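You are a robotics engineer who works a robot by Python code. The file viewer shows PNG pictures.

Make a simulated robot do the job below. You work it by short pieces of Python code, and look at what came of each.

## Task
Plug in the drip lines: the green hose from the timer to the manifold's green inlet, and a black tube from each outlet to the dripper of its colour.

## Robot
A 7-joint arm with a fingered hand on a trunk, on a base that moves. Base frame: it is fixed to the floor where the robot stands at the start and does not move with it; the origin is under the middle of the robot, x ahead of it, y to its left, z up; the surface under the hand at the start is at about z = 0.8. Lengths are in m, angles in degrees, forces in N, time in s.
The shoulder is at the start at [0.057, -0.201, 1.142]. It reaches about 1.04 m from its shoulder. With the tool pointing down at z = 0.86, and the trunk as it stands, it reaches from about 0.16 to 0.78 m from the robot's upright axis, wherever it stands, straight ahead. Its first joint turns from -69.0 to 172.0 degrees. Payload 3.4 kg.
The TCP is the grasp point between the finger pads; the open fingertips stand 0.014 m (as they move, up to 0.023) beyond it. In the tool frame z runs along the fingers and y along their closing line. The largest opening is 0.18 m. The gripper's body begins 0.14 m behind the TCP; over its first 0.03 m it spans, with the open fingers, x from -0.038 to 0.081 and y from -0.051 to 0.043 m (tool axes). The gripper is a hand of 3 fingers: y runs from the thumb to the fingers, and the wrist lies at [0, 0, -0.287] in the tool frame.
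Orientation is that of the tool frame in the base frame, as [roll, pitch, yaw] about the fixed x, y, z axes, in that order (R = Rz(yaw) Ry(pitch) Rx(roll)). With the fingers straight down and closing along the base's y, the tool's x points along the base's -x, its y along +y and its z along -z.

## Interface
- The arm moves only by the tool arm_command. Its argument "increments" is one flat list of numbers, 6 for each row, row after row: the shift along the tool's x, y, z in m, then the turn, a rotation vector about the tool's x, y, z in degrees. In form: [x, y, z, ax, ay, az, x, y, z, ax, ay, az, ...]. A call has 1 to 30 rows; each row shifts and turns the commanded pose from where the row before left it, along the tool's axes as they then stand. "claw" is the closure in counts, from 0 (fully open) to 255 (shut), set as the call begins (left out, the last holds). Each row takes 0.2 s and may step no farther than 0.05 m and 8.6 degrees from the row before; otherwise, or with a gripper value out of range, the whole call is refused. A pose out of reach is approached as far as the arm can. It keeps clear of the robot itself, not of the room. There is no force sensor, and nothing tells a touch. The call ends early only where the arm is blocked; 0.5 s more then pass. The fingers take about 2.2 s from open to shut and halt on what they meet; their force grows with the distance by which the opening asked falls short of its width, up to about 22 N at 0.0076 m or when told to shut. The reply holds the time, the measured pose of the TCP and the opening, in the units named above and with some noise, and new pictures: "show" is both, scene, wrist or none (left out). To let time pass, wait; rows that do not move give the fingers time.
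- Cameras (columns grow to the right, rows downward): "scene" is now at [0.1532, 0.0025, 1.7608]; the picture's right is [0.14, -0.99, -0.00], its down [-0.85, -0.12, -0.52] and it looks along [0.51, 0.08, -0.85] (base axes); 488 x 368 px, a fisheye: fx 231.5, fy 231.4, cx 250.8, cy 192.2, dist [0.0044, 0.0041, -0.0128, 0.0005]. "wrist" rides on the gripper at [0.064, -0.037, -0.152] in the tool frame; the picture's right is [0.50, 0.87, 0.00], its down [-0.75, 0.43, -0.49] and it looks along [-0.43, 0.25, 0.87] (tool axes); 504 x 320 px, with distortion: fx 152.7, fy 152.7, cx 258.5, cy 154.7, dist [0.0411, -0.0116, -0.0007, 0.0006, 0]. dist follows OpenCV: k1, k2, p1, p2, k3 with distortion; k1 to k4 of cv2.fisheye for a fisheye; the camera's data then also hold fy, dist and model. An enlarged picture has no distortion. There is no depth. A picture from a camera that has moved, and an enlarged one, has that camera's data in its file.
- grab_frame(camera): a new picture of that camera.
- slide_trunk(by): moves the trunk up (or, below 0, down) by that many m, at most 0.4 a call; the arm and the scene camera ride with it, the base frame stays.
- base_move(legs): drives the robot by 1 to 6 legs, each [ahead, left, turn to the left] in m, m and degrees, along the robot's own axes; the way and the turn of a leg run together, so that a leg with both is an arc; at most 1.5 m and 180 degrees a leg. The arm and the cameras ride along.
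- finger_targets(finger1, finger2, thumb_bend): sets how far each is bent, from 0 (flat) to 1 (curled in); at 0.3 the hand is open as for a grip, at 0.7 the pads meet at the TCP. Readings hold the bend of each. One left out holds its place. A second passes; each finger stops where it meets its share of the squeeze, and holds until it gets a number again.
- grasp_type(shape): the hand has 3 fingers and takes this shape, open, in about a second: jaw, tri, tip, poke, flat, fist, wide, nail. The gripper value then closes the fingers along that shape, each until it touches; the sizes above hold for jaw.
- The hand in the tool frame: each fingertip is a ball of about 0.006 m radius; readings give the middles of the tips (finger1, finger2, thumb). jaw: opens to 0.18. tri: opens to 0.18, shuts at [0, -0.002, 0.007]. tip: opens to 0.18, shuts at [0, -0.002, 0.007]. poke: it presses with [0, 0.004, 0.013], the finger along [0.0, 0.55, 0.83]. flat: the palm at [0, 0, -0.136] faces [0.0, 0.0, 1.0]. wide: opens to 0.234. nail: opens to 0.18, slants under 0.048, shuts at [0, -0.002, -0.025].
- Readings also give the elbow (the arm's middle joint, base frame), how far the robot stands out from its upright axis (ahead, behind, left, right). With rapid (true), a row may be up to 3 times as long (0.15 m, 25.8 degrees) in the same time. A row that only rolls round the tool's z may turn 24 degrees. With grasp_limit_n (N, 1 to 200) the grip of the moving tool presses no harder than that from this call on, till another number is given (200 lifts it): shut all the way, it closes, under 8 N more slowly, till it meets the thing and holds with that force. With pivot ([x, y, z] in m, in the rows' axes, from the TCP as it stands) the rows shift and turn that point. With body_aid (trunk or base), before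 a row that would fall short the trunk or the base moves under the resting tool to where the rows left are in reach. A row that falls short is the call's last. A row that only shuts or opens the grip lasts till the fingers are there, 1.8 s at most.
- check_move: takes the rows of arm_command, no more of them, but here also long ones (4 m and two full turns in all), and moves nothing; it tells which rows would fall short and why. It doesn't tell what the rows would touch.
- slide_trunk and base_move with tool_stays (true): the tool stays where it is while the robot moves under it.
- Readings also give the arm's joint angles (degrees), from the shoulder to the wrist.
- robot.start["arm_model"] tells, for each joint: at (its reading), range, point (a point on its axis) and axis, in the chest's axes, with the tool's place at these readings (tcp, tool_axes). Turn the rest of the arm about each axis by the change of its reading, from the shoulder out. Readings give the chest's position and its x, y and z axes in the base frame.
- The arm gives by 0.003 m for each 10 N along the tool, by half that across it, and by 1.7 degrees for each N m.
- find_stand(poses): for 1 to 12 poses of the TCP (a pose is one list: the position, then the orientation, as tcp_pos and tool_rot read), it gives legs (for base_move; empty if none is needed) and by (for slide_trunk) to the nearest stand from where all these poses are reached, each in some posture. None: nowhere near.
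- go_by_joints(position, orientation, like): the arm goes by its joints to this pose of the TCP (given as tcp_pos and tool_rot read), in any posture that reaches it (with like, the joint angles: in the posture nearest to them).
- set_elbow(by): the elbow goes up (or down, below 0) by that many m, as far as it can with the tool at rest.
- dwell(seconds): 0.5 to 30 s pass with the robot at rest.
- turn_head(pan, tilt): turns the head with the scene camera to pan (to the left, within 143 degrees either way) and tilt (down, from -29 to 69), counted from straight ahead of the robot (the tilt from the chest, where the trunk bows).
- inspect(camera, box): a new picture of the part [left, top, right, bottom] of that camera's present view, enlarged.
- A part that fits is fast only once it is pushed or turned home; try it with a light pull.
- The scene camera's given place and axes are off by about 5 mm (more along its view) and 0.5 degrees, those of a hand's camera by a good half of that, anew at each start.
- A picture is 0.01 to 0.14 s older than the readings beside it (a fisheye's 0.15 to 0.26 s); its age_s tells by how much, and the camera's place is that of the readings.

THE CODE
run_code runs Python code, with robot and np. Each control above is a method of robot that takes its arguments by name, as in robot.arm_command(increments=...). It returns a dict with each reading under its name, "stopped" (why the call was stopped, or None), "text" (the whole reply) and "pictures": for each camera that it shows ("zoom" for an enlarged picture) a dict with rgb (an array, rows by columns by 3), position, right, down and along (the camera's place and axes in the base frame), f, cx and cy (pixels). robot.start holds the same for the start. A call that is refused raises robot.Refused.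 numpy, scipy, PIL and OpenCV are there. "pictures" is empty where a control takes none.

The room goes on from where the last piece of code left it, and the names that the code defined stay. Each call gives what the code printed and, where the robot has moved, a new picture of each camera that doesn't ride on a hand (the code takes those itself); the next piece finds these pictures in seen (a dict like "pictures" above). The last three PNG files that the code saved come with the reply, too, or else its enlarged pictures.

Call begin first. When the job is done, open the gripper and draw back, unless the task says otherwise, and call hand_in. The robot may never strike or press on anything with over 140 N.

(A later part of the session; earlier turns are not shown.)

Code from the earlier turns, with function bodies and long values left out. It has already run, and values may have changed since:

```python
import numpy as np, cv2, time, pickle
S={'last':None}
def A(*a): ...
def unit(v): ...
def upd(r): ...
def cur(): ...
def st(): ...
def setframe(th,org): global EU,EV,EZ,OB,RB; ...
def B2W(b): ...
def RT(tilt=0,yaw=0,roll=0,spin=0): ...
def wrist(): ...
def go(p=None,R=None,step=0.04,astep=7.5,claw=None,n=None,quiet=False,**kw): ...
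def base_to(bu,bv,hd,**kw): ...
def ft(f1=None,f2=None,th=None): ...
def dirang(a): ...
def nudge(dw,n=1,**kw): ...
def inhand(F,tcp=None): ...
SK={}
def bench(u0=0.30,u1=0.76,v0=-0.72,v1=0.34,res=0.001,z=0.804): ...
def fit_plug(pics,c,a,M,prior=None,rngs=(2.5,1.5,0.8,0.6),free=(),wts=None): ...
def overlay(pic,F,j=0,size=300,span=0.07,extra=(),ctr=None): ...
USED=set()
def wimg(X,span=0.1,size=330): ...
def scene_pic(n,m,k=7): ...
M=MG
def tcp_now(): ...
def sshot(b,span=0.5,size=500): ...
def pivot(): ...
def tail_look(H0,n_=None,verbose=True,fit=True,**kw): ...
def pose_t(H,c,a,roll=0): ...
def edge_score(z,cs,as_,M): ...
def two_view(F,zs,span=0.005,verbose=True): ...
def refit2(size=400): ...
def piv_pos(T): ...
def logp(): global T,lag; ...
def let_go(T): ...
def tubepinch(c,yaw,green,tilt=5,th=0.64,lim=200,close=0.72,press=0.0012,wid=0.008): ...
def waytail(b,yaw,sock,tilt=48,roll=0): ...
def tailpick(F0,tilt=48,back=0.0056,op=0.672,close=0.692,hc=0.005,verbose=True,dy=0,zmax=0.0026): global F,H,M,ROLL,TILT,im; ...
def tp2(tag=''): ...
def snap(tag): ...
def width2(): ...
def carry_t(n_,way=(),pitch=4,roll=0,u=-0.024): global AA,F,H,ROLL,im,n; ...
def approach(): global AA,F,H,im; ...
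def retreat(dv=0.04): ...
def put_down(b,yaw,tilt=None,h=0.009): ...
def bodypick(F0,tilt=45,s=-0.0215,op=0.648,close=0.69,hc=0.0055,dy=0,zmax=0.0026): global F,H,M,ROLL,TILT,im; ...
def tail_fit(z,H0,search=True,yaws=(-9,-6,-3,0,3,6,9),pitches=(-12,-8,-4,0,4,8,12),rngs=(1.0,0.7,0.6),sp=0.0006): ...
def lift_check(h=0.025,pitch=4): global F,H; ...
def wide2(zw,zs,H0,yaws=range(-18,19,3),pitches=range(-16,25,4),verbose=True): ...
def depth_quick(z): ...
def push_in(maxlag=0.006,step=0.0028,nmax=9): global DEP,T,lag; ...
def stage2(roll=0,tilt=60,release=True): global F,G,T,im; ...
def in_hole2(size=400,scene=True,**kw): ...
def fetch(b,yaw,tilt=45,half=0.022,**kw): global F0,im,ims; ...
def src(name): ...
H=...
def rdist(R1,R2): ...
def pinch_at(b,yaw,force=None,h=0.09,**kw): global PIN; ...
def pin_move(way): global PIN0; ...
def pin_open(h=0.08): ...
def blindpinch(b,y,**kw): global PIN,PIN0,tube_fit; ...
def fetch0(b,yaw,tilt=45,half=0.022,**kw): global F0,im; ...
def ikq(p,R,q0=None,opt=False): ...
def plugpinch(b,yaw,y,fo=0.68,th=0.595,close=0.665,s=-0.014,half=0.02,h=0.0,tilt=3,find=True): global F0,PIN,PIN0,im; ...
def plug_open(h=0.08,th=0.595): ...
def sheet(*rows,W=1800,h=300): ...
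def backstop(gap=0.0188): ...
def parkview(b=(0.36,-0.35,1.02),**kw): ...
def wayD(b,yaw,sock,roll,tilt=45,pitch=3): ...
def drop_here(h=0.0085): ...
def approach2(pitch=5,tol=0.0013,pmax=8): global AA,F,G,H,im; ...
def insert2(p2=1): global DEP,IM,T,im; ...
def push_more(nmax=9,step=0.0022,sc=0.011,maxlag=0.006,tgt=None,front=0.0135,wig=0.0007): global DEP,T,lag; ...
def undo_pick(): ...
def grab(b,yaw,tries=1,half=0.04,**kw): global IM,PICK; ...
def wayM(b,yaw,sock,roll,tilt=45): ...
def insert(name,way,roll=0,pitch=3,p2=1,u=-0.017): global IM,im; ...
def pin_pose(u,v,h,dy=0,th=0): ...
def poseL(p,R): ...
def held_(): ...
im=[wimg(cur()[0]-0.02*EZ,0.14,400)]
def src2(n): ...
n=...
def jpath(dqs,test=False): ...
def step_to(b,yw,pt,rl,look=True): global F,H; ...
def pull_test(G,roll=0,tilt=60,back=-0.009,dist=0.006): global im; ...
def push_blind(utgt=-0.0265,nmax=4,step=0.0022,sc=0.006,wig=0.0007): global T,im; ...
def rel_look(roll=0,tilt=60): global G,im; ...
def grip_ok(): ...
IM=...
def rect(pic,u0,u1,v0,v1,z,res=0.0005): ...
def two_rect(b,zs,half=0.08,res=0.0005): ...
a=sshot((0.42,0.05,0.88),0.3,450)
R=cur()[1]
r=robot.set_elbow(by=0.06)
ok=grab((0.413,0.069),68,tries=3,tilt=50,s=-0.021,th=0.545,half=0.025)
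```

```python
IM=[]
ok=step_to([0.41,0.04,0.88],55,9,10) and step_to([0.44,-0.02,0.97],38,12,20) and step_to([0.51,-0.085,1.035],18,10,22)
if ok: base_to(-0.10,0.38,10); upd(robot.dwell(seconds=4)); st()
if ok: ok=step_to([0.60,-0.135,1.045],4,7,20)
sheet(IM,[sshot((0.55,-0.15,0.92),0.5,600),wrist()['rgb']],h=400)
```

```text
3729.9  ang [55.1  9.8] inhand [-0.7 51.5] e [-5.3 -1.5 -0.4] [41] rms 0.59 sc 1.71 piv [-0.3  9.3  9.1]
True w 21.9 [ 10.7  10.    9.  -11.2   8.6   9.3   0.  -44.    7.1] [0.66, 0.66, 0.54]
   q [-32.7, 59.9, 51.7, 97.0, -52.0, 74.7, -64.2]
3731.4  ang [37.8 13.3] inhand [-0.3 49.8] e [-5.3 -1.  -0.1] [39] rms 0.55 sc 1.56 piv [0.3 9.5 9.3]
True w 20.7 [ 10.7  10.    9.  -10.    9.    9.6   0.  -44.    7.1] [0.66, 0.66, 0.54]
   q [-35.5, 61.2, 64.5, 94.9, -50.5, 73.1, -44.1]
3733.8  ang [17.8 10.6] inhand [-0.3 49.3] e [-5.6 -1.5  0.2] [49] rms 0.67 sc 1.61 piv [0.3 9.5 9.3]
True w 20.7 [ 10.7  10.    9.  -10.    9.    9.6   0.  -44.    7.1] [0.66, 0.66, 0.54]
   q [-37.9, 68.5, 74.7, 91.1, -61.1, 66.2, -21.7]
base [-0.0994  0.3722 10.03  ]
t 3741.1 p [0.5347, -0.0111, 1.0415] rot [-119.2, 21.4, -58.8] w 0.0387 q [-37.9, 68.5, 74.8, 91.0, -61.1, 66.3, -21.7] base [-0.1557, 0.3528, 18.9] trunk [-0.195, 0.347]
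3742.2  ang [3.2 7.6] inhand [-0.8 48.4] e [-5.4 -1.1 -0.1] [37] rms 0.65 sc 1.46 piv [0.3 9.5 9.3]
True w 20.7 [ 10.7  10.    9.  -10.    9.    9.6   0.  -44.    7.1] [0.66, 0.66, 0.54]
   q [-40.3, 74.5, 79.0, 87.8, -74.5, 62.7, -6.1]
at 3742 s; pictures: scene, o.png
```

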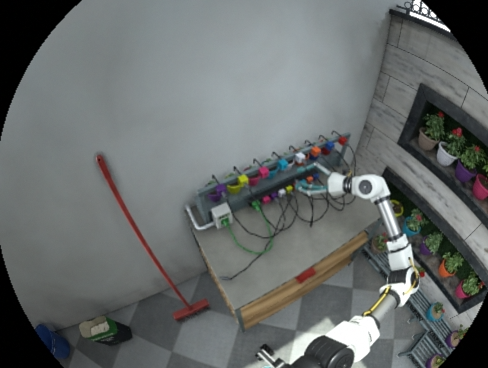

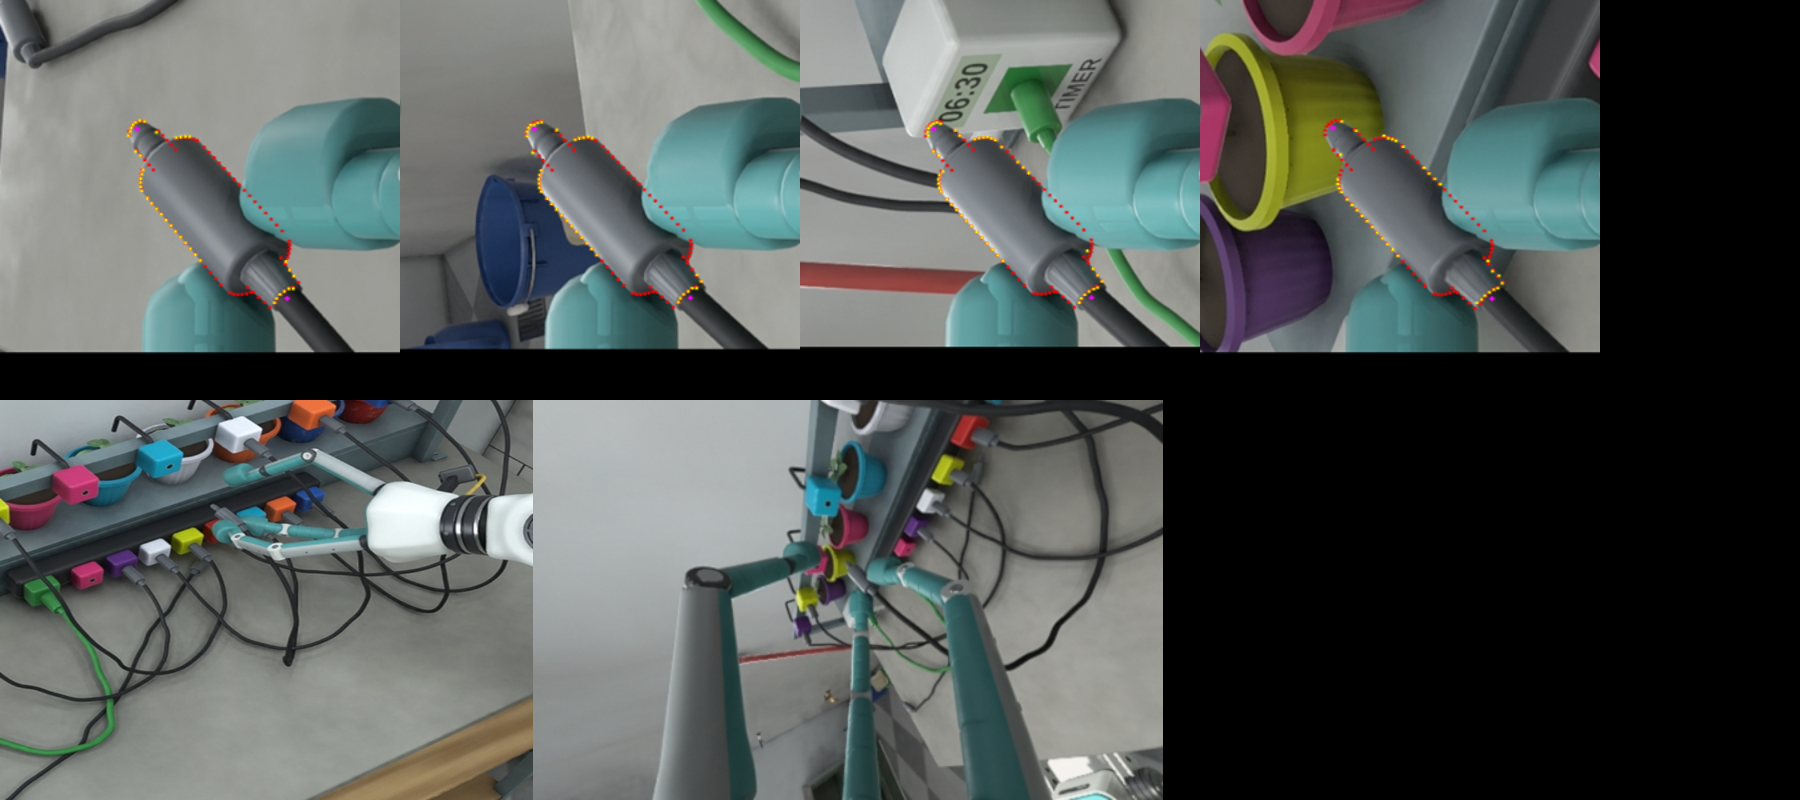

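```python
IM=[]
ok=carry_t('Dcyan',way=[([0.64,-0.147,1.04],0,6,14)],pitch=5,roll=12,u=-0.017); IM+=list(im); tp2()
if ok:
    ok=approach2(pitch=3); tp2(); IM+=im[-1:]
print(ok); st(); sheet(IM,h=400)
```

```text
True width 20.7 [-41.7, 84.8, 74.8, 80.6, -81.6, 57.7, -3.4]
3744.0 holes 3 True tip [-18.9   0.3  -0.7] ang [-0.2  4.6] inhand [-1.3 48.8] e [-5.9 -1.7  0.9] [51] rms 0.69 sc 1.75 piv [0.3 9.5 9.3]
two views: t [2.5 1.5] sc 1.68 [51, 1] rms 0.54 tip [-19.5  -0.   -0.2] [0.4 4. ] e [-6.6 -2.4  1.7] sd [0.12 0.1  0.12 0.23 0.25]
 [ 10.7  10.    9.  -10.    9.    9.6   0.  -44.    7.1] [0.66, 0.66, 0.54]
  aim [-3.8 -0.  -0.1] [-0.2  2.9] 3 True
two views: t [2. 3.] sc 1.25 [35, 0] rms 0.39 tip [-4.9 -0.9  1.3] [0.4 3. ] e [-7.  -2.8  2.3] sd [0.16 0.12 0.16 0.26 0.32]
scene poor
 [ 10.7  10.    9.  -10.    9.    9.6   0.  -44.    7.1] [0.66, 0.66, 0.54]
True
t 3744.9 p [0.6785, -0.0451, 1.0426] rot [-127.9, 11.7, -79.3] w 0.0387 q [-41.7, 88.1, 73.7, 76.9, -80.8, 58.6, -3.9] base [-0.1556, 0.3528, 18.9] trunk [-0.195, 0.347]
at 3745 s; pictures: scene, o.png
```

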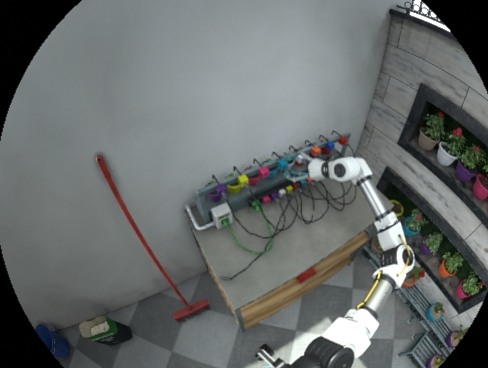

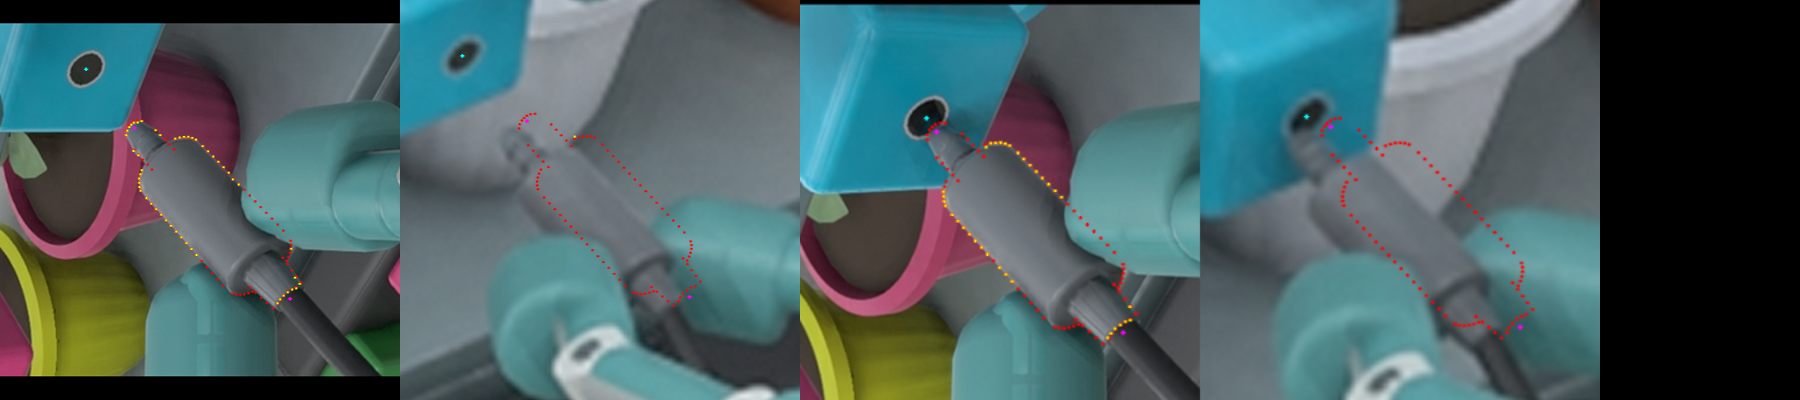

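```python
def refit3(shift=0.0,span=0.002,size=450):
    F0_=tail_look(H,n,fit=False,verbose=False); zw=F0_['pics'][0]; zs=scene_pic(n,F0_['c']-0.008*F0_['a']); c0,a0=F0_['c'],F0_['a']
    c0=c0+shift*unit(c0-zw['position']); r0=c0-M['L']*a0
    def pr(c,a): return np.concatenate([(c-M['L']*a-r0)/0.0007,(c-c0)/0.001])
    F1=fit_plug([zw],c0,a0,M,rngs=(1.0,0.7,0.6),prior=pr); F1['tcp']=F0_['tcp']; F1['ow']=F0_['ow']
    G=two_view(F1,zs,span=span); G['img']=np.hstack([overlay(G['pics'][j],G,j,size=size,span=0.06,extra=[SK[n]],ctr=G['c']-0.006*G['a']) for j in (0,1)]); return G
G=refit3(0.0055,0.002); sheet([G['img']],h=450)
```

```text
two views: t [1.  2.5] sc 1.96 [39, 9] rms 0.71 tip [-2.2  0.4 -0.7] [-2.4  5.1] e [-4.4  0.1 -1.1] sd [0.09 0.1  0.13 0.23 0.29]
at 3745 s; pictures: o.png
```

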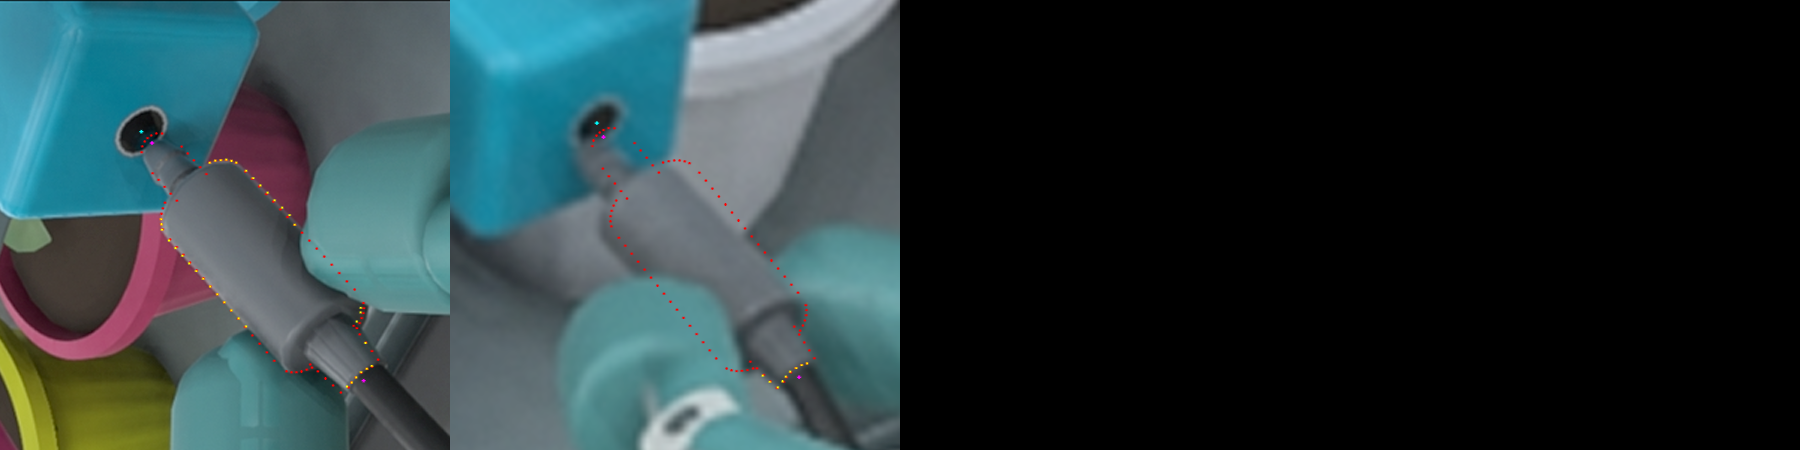

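```python
def two_view3(F,zs,span=0.003):
    zw=F['pics'][0]; o=zw['position']; Xf=F['c']; Xr=F['c']-M['L']*F['a']; df=unit(Xf-o); dr=unit(Xr-o); cs=[];as_=[];ts=[]
    for tr in np.arange(-span,span+1e-9,0.0004):
        for dt in np.arange(-0.003,0.0031,0.0005):
            f_=Xf+(tr+dt)*df; r_=Xr+tr*dr; a=unit(f_-r_); cs.append((f_+r_)/2+a*M['L']/2); as_.append(a); ts.append((tr,dt))
    ts=np.array(ts); sc=edge_score(zs,cs,as_,M)-0.01*((ts[:,0]/0.003)**2+(ts[:,1]/0.002)**2); j=int(np.argmax(sc))
    G=dict(F); G.update(c=cs[j],a=as_[j],pics=[zw,zs],M=M,sc=sc[j]); G['H']=inhand(G,G['tcp']); G['tip']=RB.T@(G['c']+M['nose']*G['a']-SK[n])
    X=G['tcp'][0]+G['tcp'][1]@pivot(); e=G['c']-X; lf=unit(np.cross(EZ,G['a'])); G['e']=A(e@G['a']-M['L'],e@lf,e@np.cross(G['a'],lf))
    print('edge views: t',(ts[j]*1000).round(1),'sc %.2f'%sc[j],'tip',(G['tip']*1000).round(1),np.round(dirang(G['a']),1),'e',(G['e']*1000).round(1)); return G
def refit3(shift=0.0,span=0.003,size=450):
    F0_=tail_look(H,n,fit=False,verbose=False); zw=F0_['pics'][0]; zs=scene_pic(n,F0_['c']-0.008*F0_['a']); c0,a0=F0_['c'],F0_['a']
    c0=c0+shift*unit(c0-zw['position']); r0=c0-M['L']*a0
    def pr(c,a): return np.concatenate([(c-M['L']*a-r0)/0.0007,(c-c0)/0.001])
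    F1=fit_plug([zw],c0,a0,M,rngs=(1.0,0.7,0.6),prior=pr); F1['tcp']=F0_['tcp']; F1['ow']=F0_['ow']
    G=two_view3(F1,zs,span=span); Gd=dict(c=G['c'],a=G['a'],M=M); G['img']=np.hstack([overlay(G['pics'][j],Gd,None,size=size,span=0.06,extra=[SK[n]],ctr=G['c']-0.006*G['a']) for j in (0,1)]); return G
H=G['H']; nudge(-0.0025*EU+0.001*EZ); tp2()
G=refit3(0.001); sheet([G['img']],h=450)
```

```text
[ 10.7  10.    9.  -10.    9.    9.6   0.  -44.    7.1] [0.66, 0.66, 0.54]
edge views: t [1.8 2. ] sc 1.95 tip [-2.5  1.8 -1.7] [0.3 2.6] e [-3.3  0.6 -2.2]
at 3745 s; pictures: scene, o.png
```

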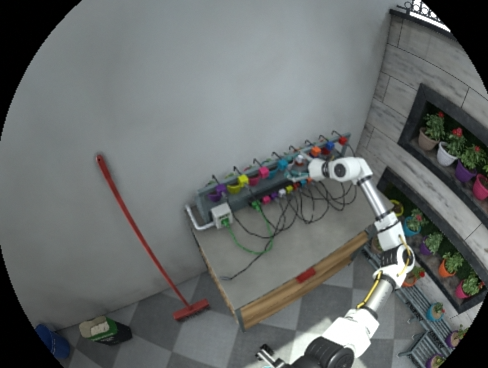

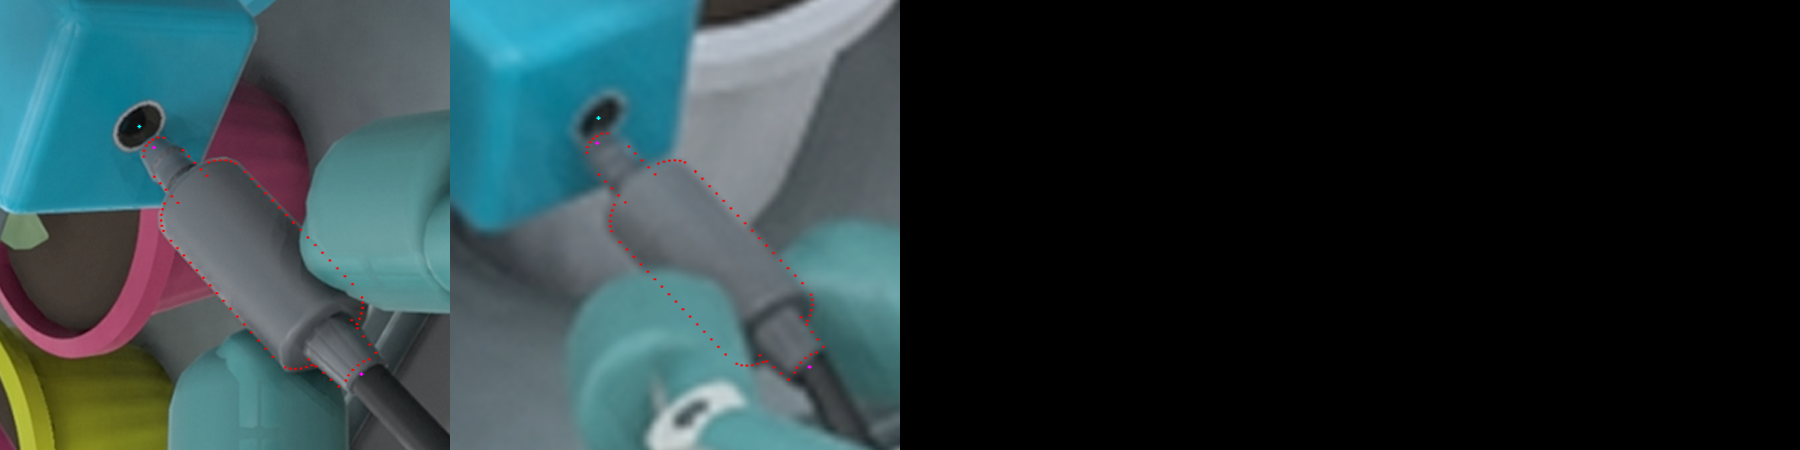

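```python
F=G; H=G['H']; IM=[]
for i in range(3):
    d=A(-0.003,0,0)-F['tip']; nudge(RB@d*0.95)
    G=refit3(0,0.002,400); F=G; H=G['H']; IM.append(G['img'])
    if np.hypot(*F['tip'][1:])<0.001: break
tp2(); sheet(IM[-2:],h=400)
```

```text
edge views: t [1.2 3. ] sc 1.89 tip [-2.6  1.3 -0.7] [0.9 1.9] e [-2.7  0.9 -2.5]
edge views: t [-0.8  2. ] sc 1.96 tip [-3.4 -1.7  1.1] [0.1 2.6] e [-3.8  0.2 -1.4]
edge views: t [0.  1.5] sc 1.99 tip [-4.1 -0.3  0.9] [0.2 2.4] e [-4.4 -0.4 -0.7]
 [ 10.7  10.    9.  -10.    9.    9.6   0.  -44.    7.1] [0.66, 0.66, 0.54]
at 3747 s; pictures: scene, o.png
```

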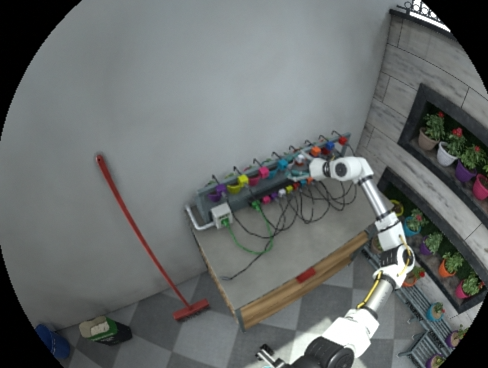

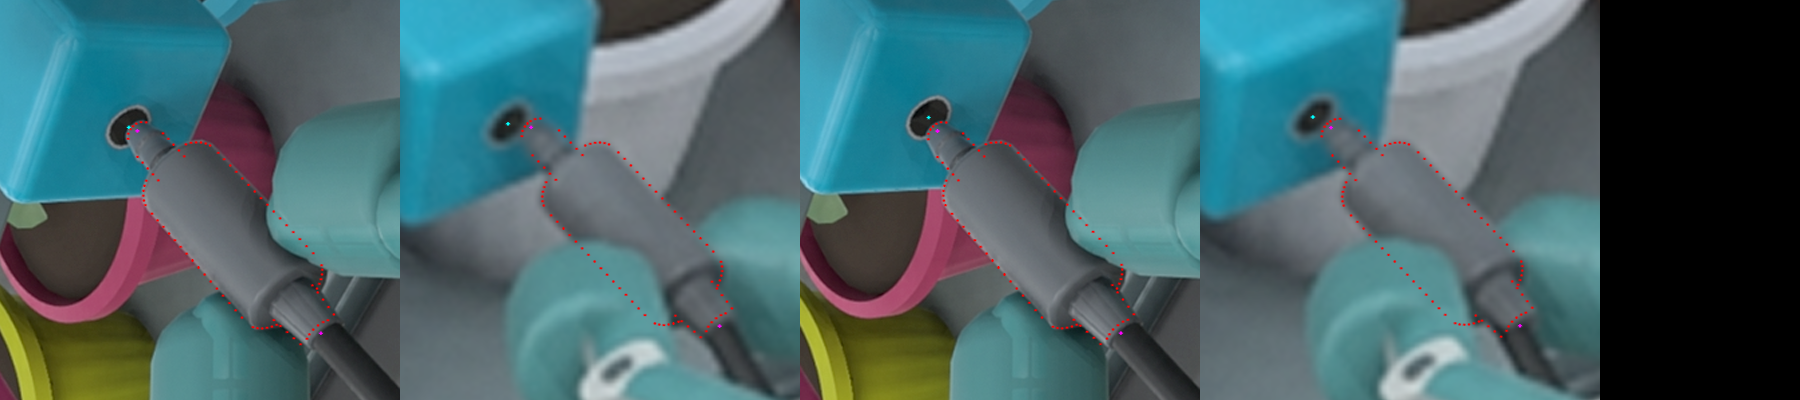

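```python
F['e']=A(-0.004,0.0002,-0.0016)
d=A(0.0015-F['tip'][0],-F['tip'][1],-0.7*F['tip'][2]); nudge(RB@(d*A(0.45,1,1))); nudge(RB@(d*A(0.55,0,0))); S['lag']=0
T=tcp_now(); I1=[overlay(T['pic'],dict(c=SK[n].copy(),a=EU,M=M),None,size=400,span=0.06,ctr=SK[n]-0.018*EU)]; print((piv_pos(T)*1000).round(1)); tp2()
sheet(I1+[overlay(scene_pic(n,SK[n]-0.015*EU),dict(c=SK[n].copy(),a=EU,M=M),None,size=400,span=0.06,ctr=SK[n]-0.018*EU)],h=400)
```

```text
[-33.9   0.8  -2.7]
 [  9.7  10.7   9.4  -9.5  10.6   8.8   0.  -44.    7.1] [0.66, 0.67, 0.54]
at 3749 s; pictures: scene, o.png
```

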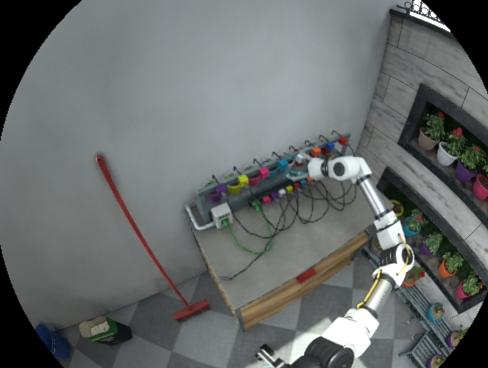

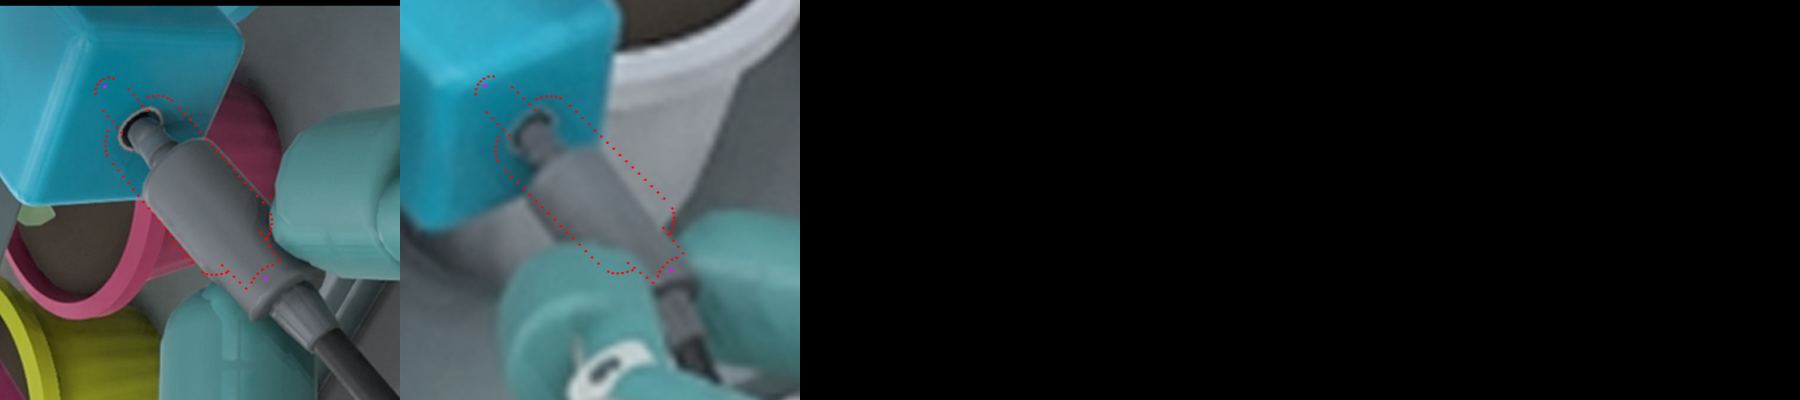

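```python
push_blind(utgt=-0.026,nmax=6,sc=0.007); sheet(im,h=300)
```

```text
cmd 0.2 lag 0.3 piv [-34.3   0.8   0.3] [  9.  11.   9. -10.  11.   9.]
  cmd 2.4 lag 1.3 piv [-33.1   0.5   1.2] [  9.  11.   9. -10.  11.   9.]
  cmd 4.6 lag 1.5 piv [-31.6   0.6   1.8] [  9.  12.   9. -10.  11.   9.]
  cmd 6.8 lag 2.1 piv [-29.9   0.1   0.7] [ 9. 13.  9. -9. 11. 10.]
  cmd 9.0 lag 2.8 piv [-28.9  -0.6   0.8] [ 9. 14.  9. -9. 11. 10.]
  cmd 11.2 lag 3.2 piv [-27.1  -0.9   0.5] [ 9. 14.  9. -9. 11. 10.]
at 3757 s; pictures: scene, o.png
```

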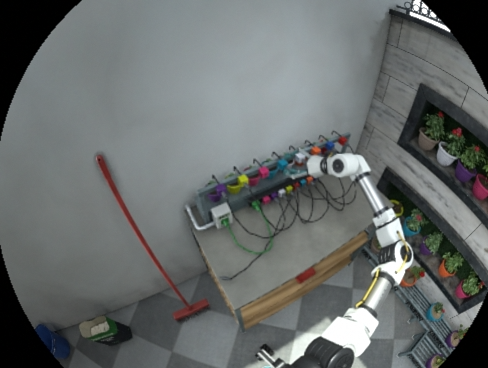

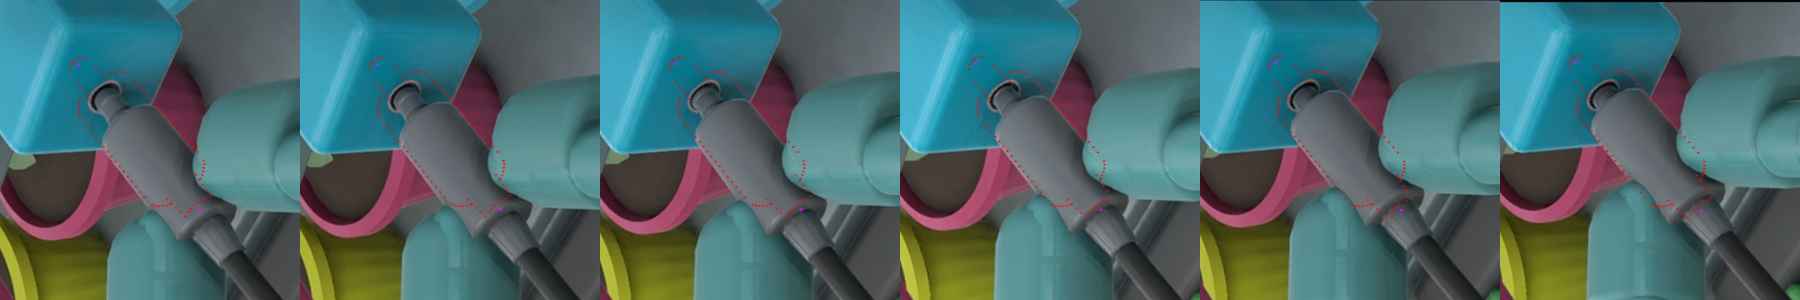

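```python
push_blind(utgt=-0.0235,nmax=3,sc=0.006); print(np.round(depth_quick(T['pic']),1)); sheet(im,h=400)
```

```text
cmd 5.4 lag 2.7 piv [-24.4  -0.7   1.6] [ 9. 14.  9. -9. 11. 10.]
  cmd 7.6 lag 3.0 piv [-23.3  -1.5   1.8] [ 9. 14.  9. -9. 12.  9.]
[ 1.1  2.   2.  -2. ]
at 3759 s; pictures: scene, o.png
```

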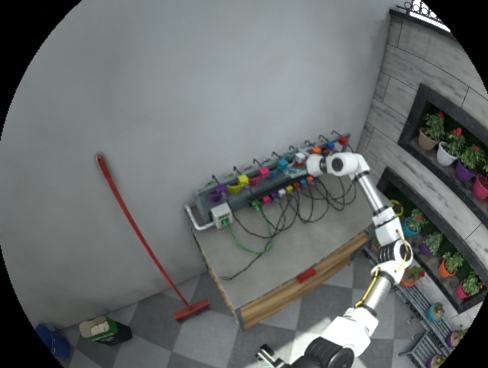

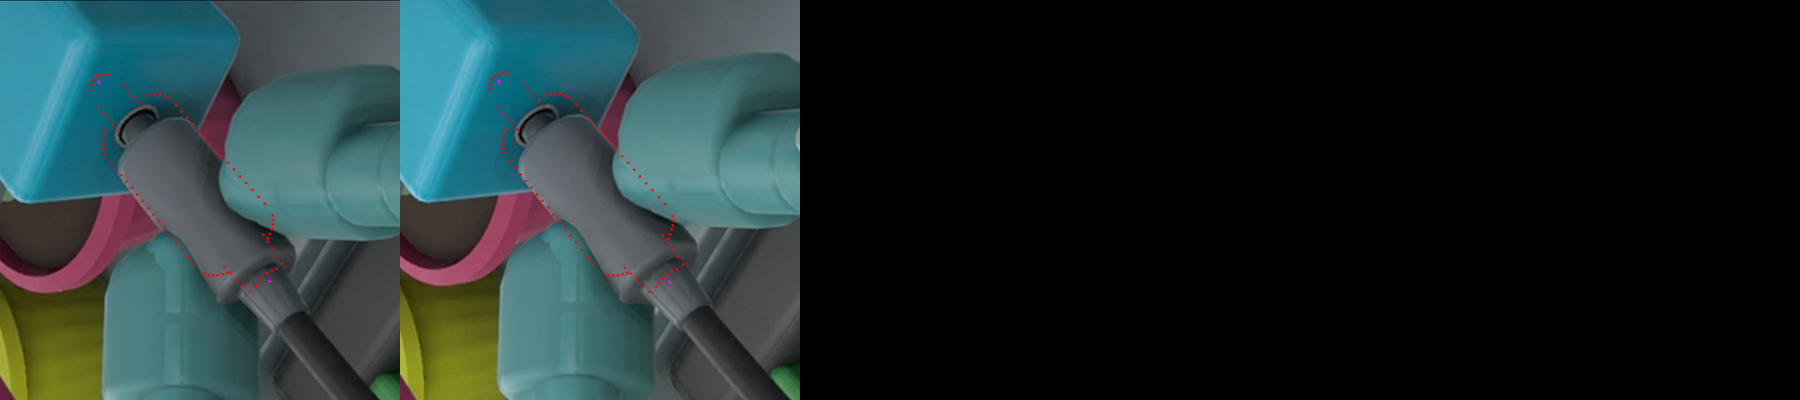

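```python
push_blind(utgt=-0.021,nmax=1,sc=0.006); I1=list(im)
rel_look(roll=5); st(); sheet(I1+im,h=400)
```

```text
cmd 5.2 lag 2.7 piv [-20.5  -0.8   2.3] [10. 14.  9. -9. 12.  9.]
in hole [ 1.8  2.5  0.  -2. ] [34, 5] rms 0.76 gap 6.4 tip [5.4 0.1 0.5] [-2.7  1.7]
t 3764.1 p [0.6627, -0.0471, 1.0484] rot [-119.9, 5.1, -81.0] w 0.0344 q [-38.5, 81.1, 72.2, 89.1, -93.4, 51.8, 2.0] base [-0.1557, 0.3528, 18.9] trunk [-0.195, 0.347]
at 3764 s; pictures: scene, o.png
```

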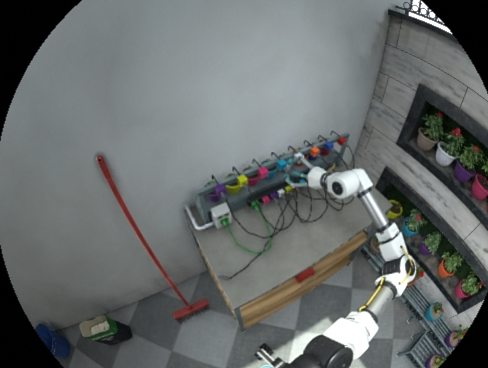

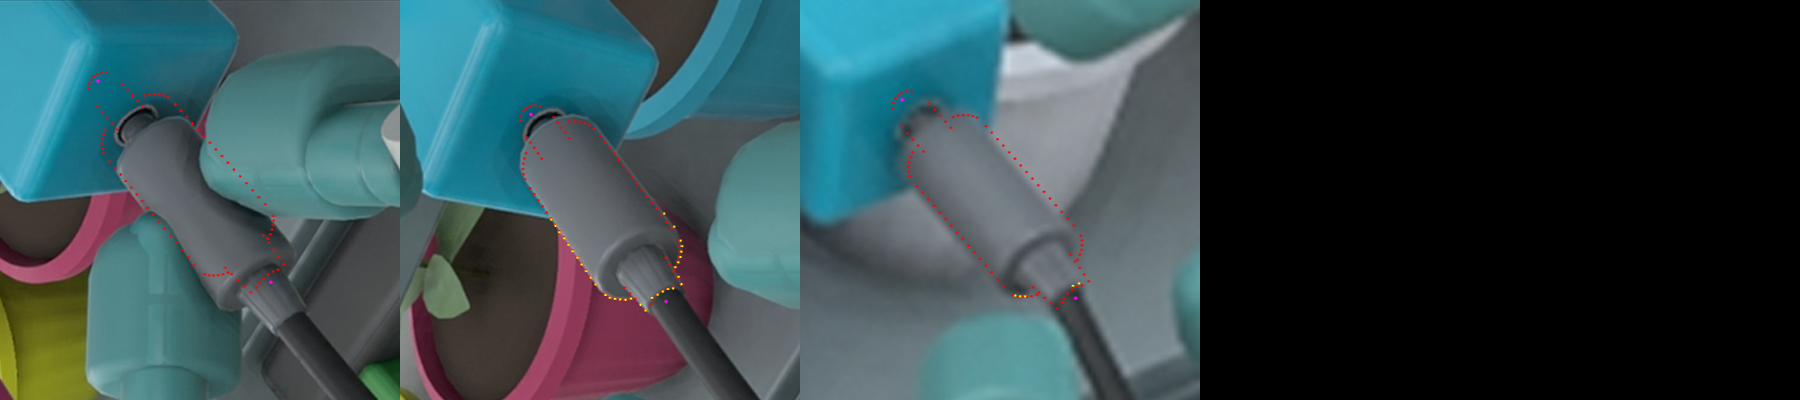

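```python
G=stage2(roll=5,release=False); st(); sheet(im)
```

```text
in hole [ 1.8  3.   0.  -2. ] [30, 7] rms 0.61 gap 6.2 tip [5.6 0.  0.5] [-2.8  1.8]
pinch err [-0.4 -0.2 -0.1] 1
 [  6.5   4.2   8.2  -8.9   4.1   8.2   0.7 -36.4   7.6] [0.69, 0.69, 0.57]
  cmd 1.0 lag 0.4 piv [-40.1   0.7   1.3] [ 8.  4.  8. -7.  4.  7.] depth [ 0.8 11.5 -2.  -2. ]
  cmd 3.8 lag 2.6 piv [-39.5  -0.6   1.6] [ 8.  4.  8. -7.  4.  7.] depth [ 0.8 12.   0.  -2. ]
  cmd 6.6 lag 2.6 piv [-37.8   0.2  -0.7] [ 8.  5.  7. -8.  6.  6.] depth [ 0.8 12.   0.  -2. ]
  cmd 9.4 lag 2.3 piv [-35.5   0.1  -0.3] [ 9.  6.  7. -8.  6.  6.] depth [ 0.6  7.   2.  -2. ]
  cmd 12.2 lag 3.7 piv [-32.6   0.2   0.5] [ 8.  5.  7. -9.  4.  7.] depth [0.7 0.  0.  4. ]
  cmd 15.0 lag 6.0 piv [-32.1  -1.1   0.5] [10.  4.  6. -8.  3.  6.] depth [0.6 0.  0.  4. ]
  cmd 17.8 lag 7.9 piv [-31.3  -0.7   0. ] [ 8.  8.  9. -9.  7.  9.] depth [ 0.7  9.   2.  -2. ]
in hole [ 1.8  9.5  2.  -2. ] [27, 18] rms 0.65 gap 0.3 tip [11.5  0.2 -0. ] [0.2 0.1]
t 3777.0 p [0.672, -0.0471, 1.046] rot [-119.9, 5.3, -81.5] w 0.0323 q [-37.6, 82.3, 70.1, 87.8, -93.5, 50.4, 2.6] base [-0.1557, 0.3527, 18.9] trunk [-0.2, 0.343]
at 3777 s; pictures: scene, o.png
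```

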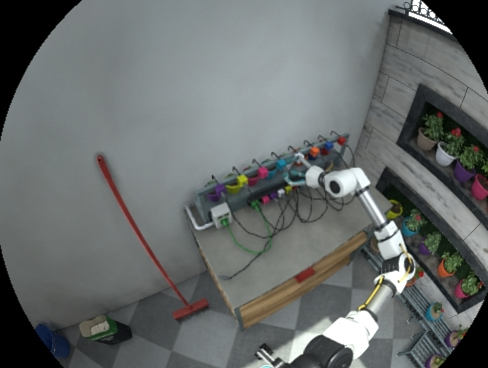

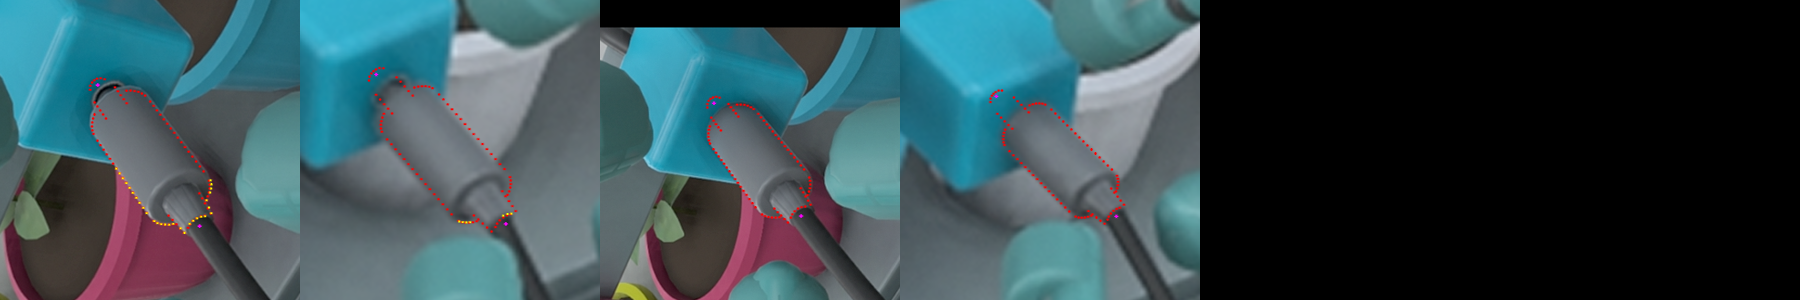

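```python
G=in_hole2(size=300); G['c']=SK[n].copy(); G['a']=EU.copy()
G=pull_test(G,roll=5,dist=0.0075); I1=list(im)
USED.add('Dcyan')
nudge(-0.015*EU+0.05*EZ,3); nudge(-0.10*EU+0.04*EZ,3)
r=go(B2W([0.48,-0.28,1.15]),RT(50,5,0,-90),step=0.03); st()
sheet(I1,[bench(0.3,0.76,-0.55,0.34,0.0006)],h=500,W=1900)
```

```text
in hole [ 1.7 12.   0.   1. ] [26, 21] rms 0.67 gap 0.2 tip [11.6  0.1 -0. ] [0.1 0.2]
pinched [  9.8   5.1   8.  -11.2   6.    9.1   0.7 -36.4   7.6] [0.67, 0.67, 0.57]
piv [-19.9  -0.8  -0.3] depth [ 1.  10.5  2.  -2. ] [ 11.7   4.8   8.  -11.2   6.    9.1   0.7 -36.4   7.6] [0.67, 0.67, 0.57]
piv [-21.1  -0.8   0.9] depth [ 1. 12.  0. -2.] [ 11.7   4.8   8.  -10.9   4.3   8.8   0.7 -36.4   7.6] [0.67, 0.67, 0.57]
piv [-23.   -0.5   1.1] depth [ 0.9 12.5  2.  -2. ] [  9.8   4.2   8.6 -10.9   4.3   8.8   0.7 -36.4   7.6] [0.68, 0.67, 0.57]
in hole [ 1.8 10.   2.  -2. ] [26, 19] rms 0.66 gap 0.3 tip [11.5  0.2 -0.2] [ 0.5 -1. ]
t 3790.3 p [0.5163, -0.2015, 1.149] rot [-129.8, 0.0, -76.2] w 0.0341 q [-27.8, 79.4, 95.8, 73.3, -95.9, 94.6, -24.9] base [-0.1557, 0.3528, 18.9] trunk [-0.2, 0.343]
at 3790 s; pictures: scene, o.png
```

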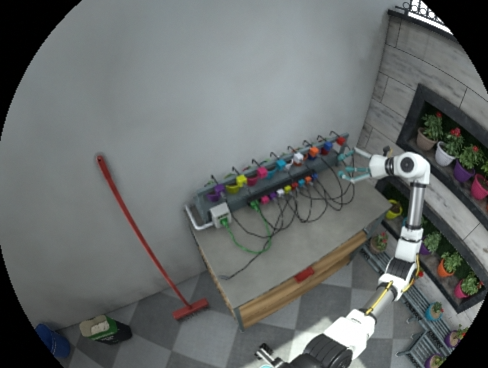

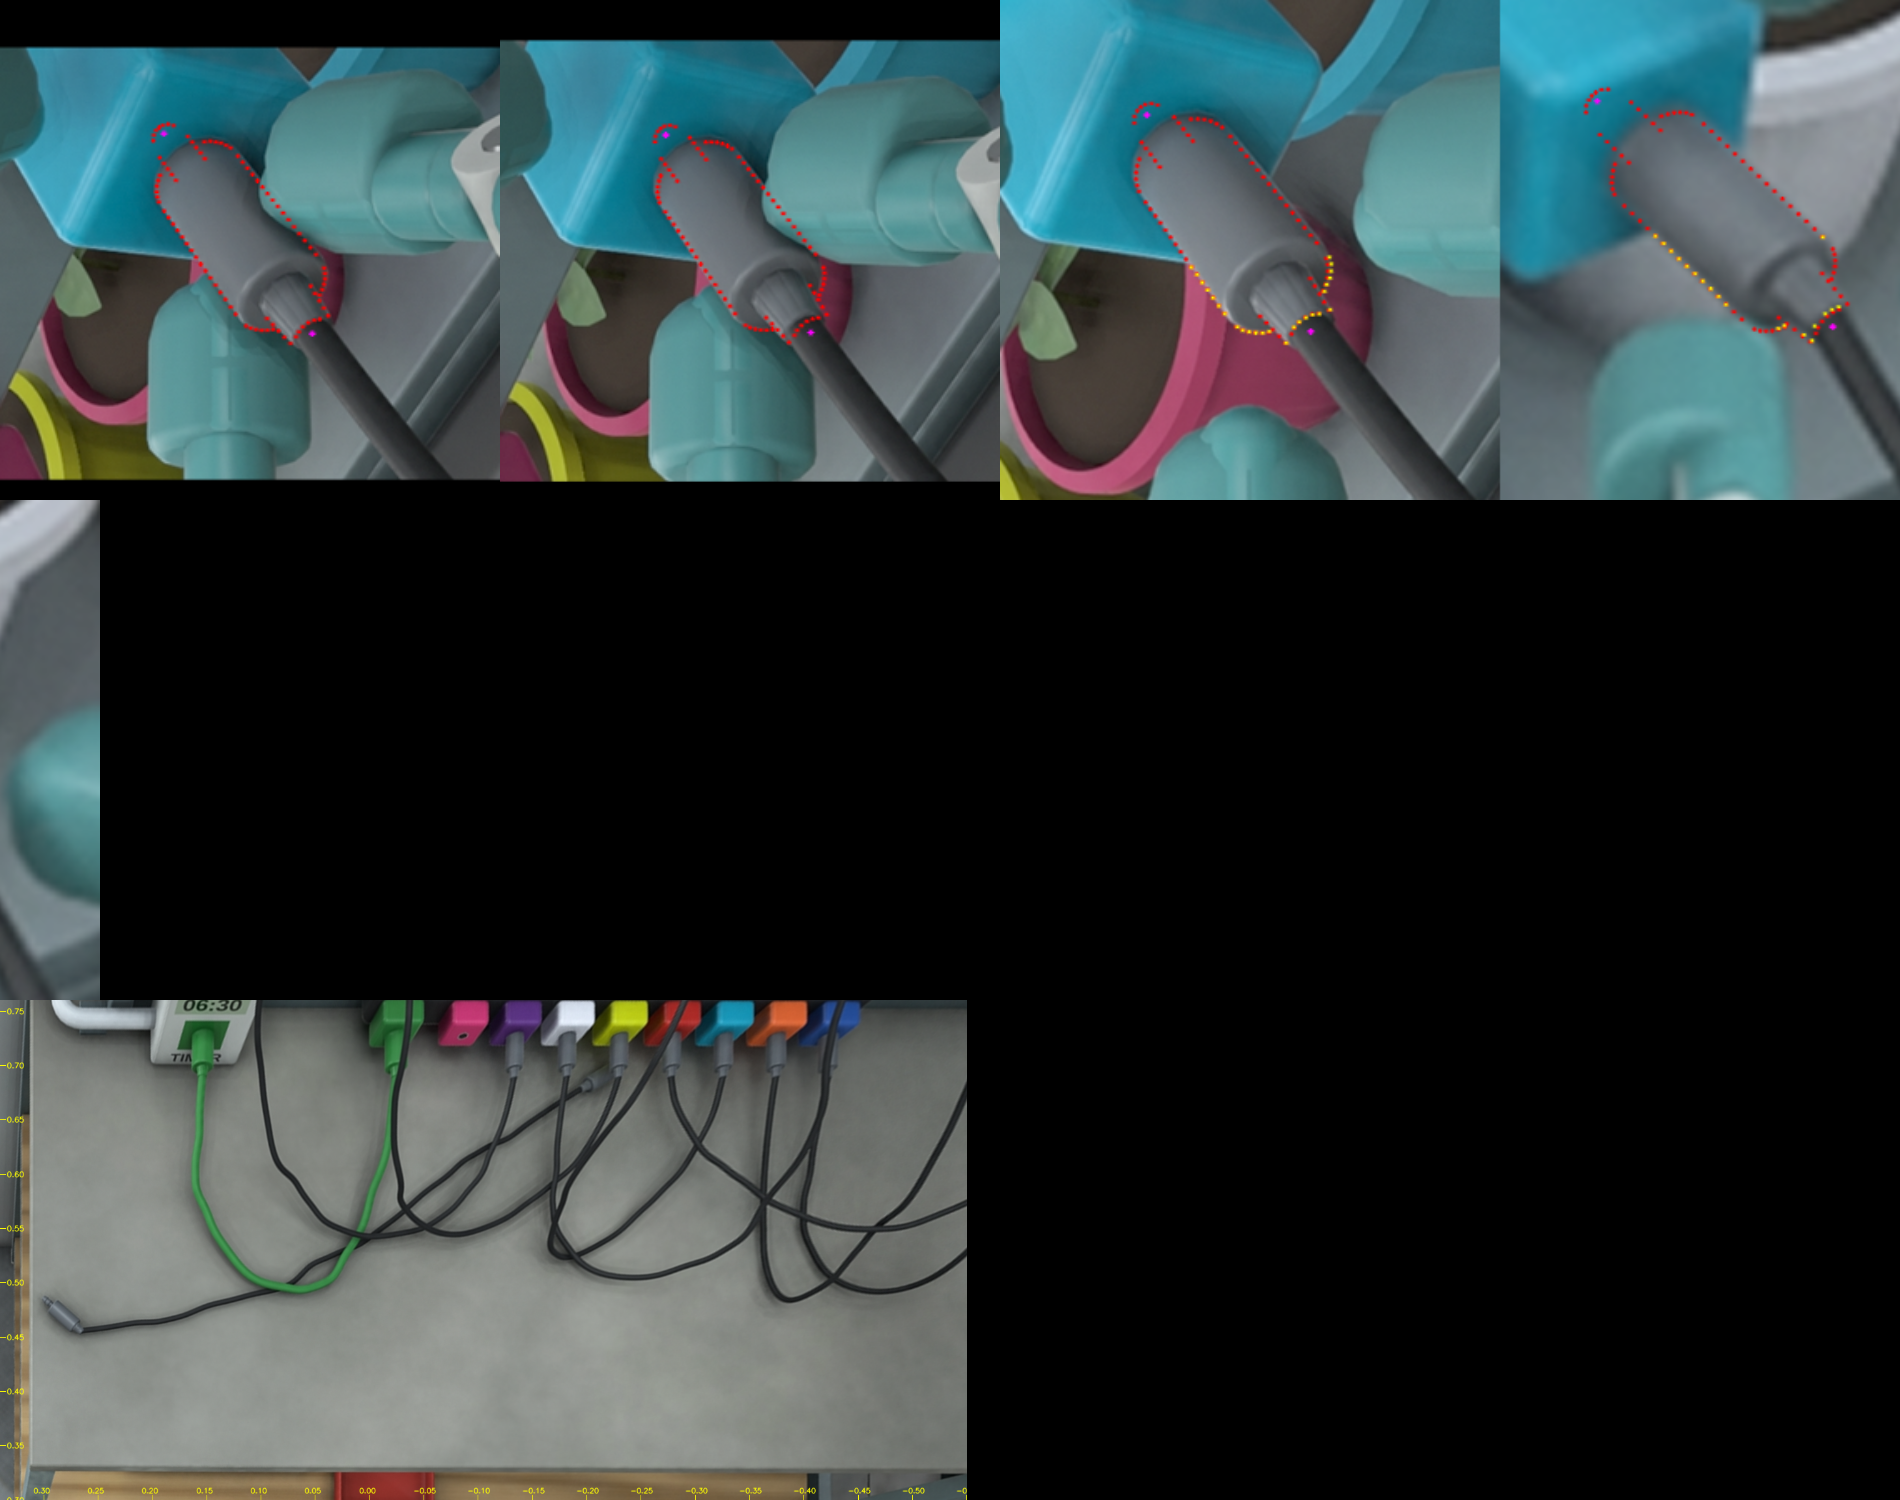

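```python
base_to(-0.22,0.42,10); upd(robot.dwell(seconds=2))
r=go(B2W([0.42,0.0,1.08]),RT(30,0,0,-90),step=0.035)
r=go(B2W([0.45,0.25,0.93]),RT(3,45,0,0),step=0.035); st()
r=robot.set_elbow(by=0.08); upd(r); st(); upd(robot.dwell(seconds=2))
P=plugpinch((0.472,0.28),45,45,close=0.685); print(P); st(); sheet(im)
```

```text
base [-0.2163  0.4302 10.13  ]
t 3799.8 p [0.4045, 0.3178, 0.9334] rot [179.7, 3.1, -126.2] w 0.0341 q [-53.4, 127.7, 67.0, 82.5, -73.6, 87.5, 82.0] base [-0.2808, 0.389, 18.9] trunk [-0.202, 0.341]
t 3801.3 p [0.4049, 0.3181, 0.9336] rot [179.8, 3.2, -126.0] w 0.0341 q [-34.7, 136.6, 34.4, 84.1, -54.9, 72.5, 75.0] base [-0.2808, 0.389, 18.9] trunk [-0.213, 0.33]
plug [0.4685 0.2789 0.8079] 49 sc 1.87 [79]
z -0.4 -0.4
width 21.8 [  9.3   8.1   7.6  -9.5   7.9   7.5  -0.3 -13.8   9.1] [0.67, 0.67, 0.68]
(array([0.4139, 0.3514, 0.8086]), np.float64(48.70015132936301))
t 3810.2 p [0.4112, 0.3526, 0.8152] rot [-179.9, 3.3, -122.2] w 0.0087 q [-45.8, 138.6, 37.4, 84.7, -60.1, 62.8, 76.4] base [-0.2808, 0.3889, 18.9] trunk [-0.198, 0.344]
at 3810 s; pictures: scene, o.png
```

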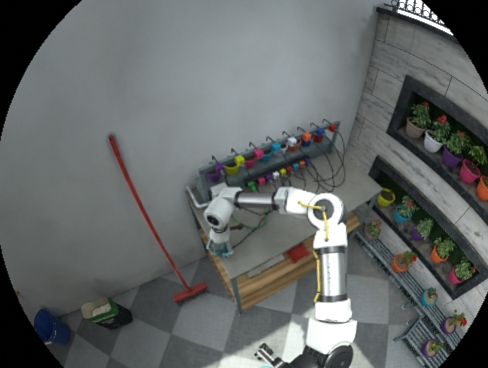

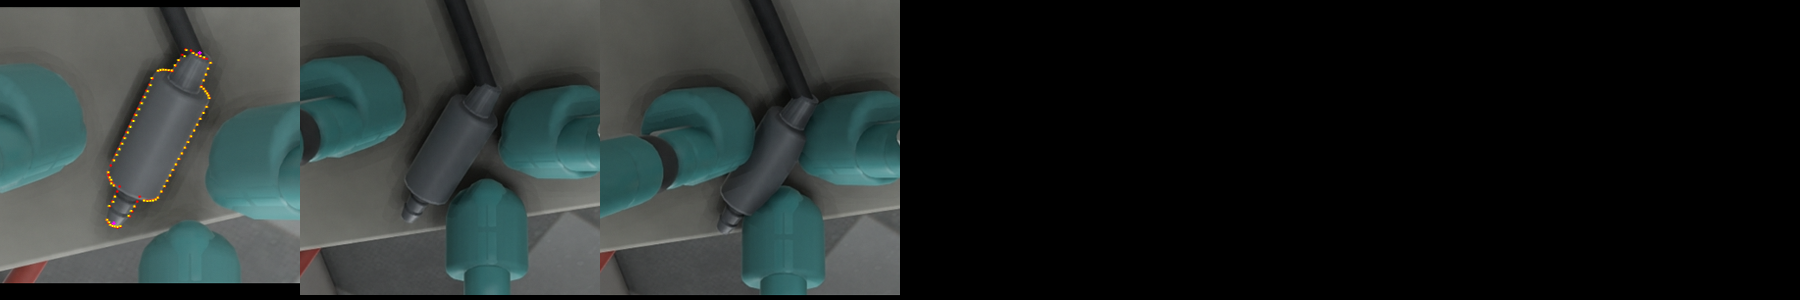

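```python
y0=P[1]
ok=pin_move([(0.45,0.283,0.005,85-y0),(0.41,0.283,0.005,108-y0),(0.36,0.255,0.006,120-y0),(0.30,0.205,0.012,130-y0),(0.255,0.155,0.02,138-y0)])
st(); sheet([wimg(cur()[0],0.12,450),bench(0.2,0.76,-0.35,0.34)],h=550,W=1900)
```

```text
True width 21.5
True width 21.5
True width 21.5
True width 21.5
True width 20.9
t 3817.2 p [0.2263, 0.19, 0.8355] rot [-179.8, 3.3, -32.8] w 0.0082 q [-26.6, 97.7, 39.6, 117.9, -81.0, 88.6, -5.6] base [-0.2808, 0.389, 18.9] trunk [-0.196, 0.346]
at 3818 s; pictures: scene, o.png
```

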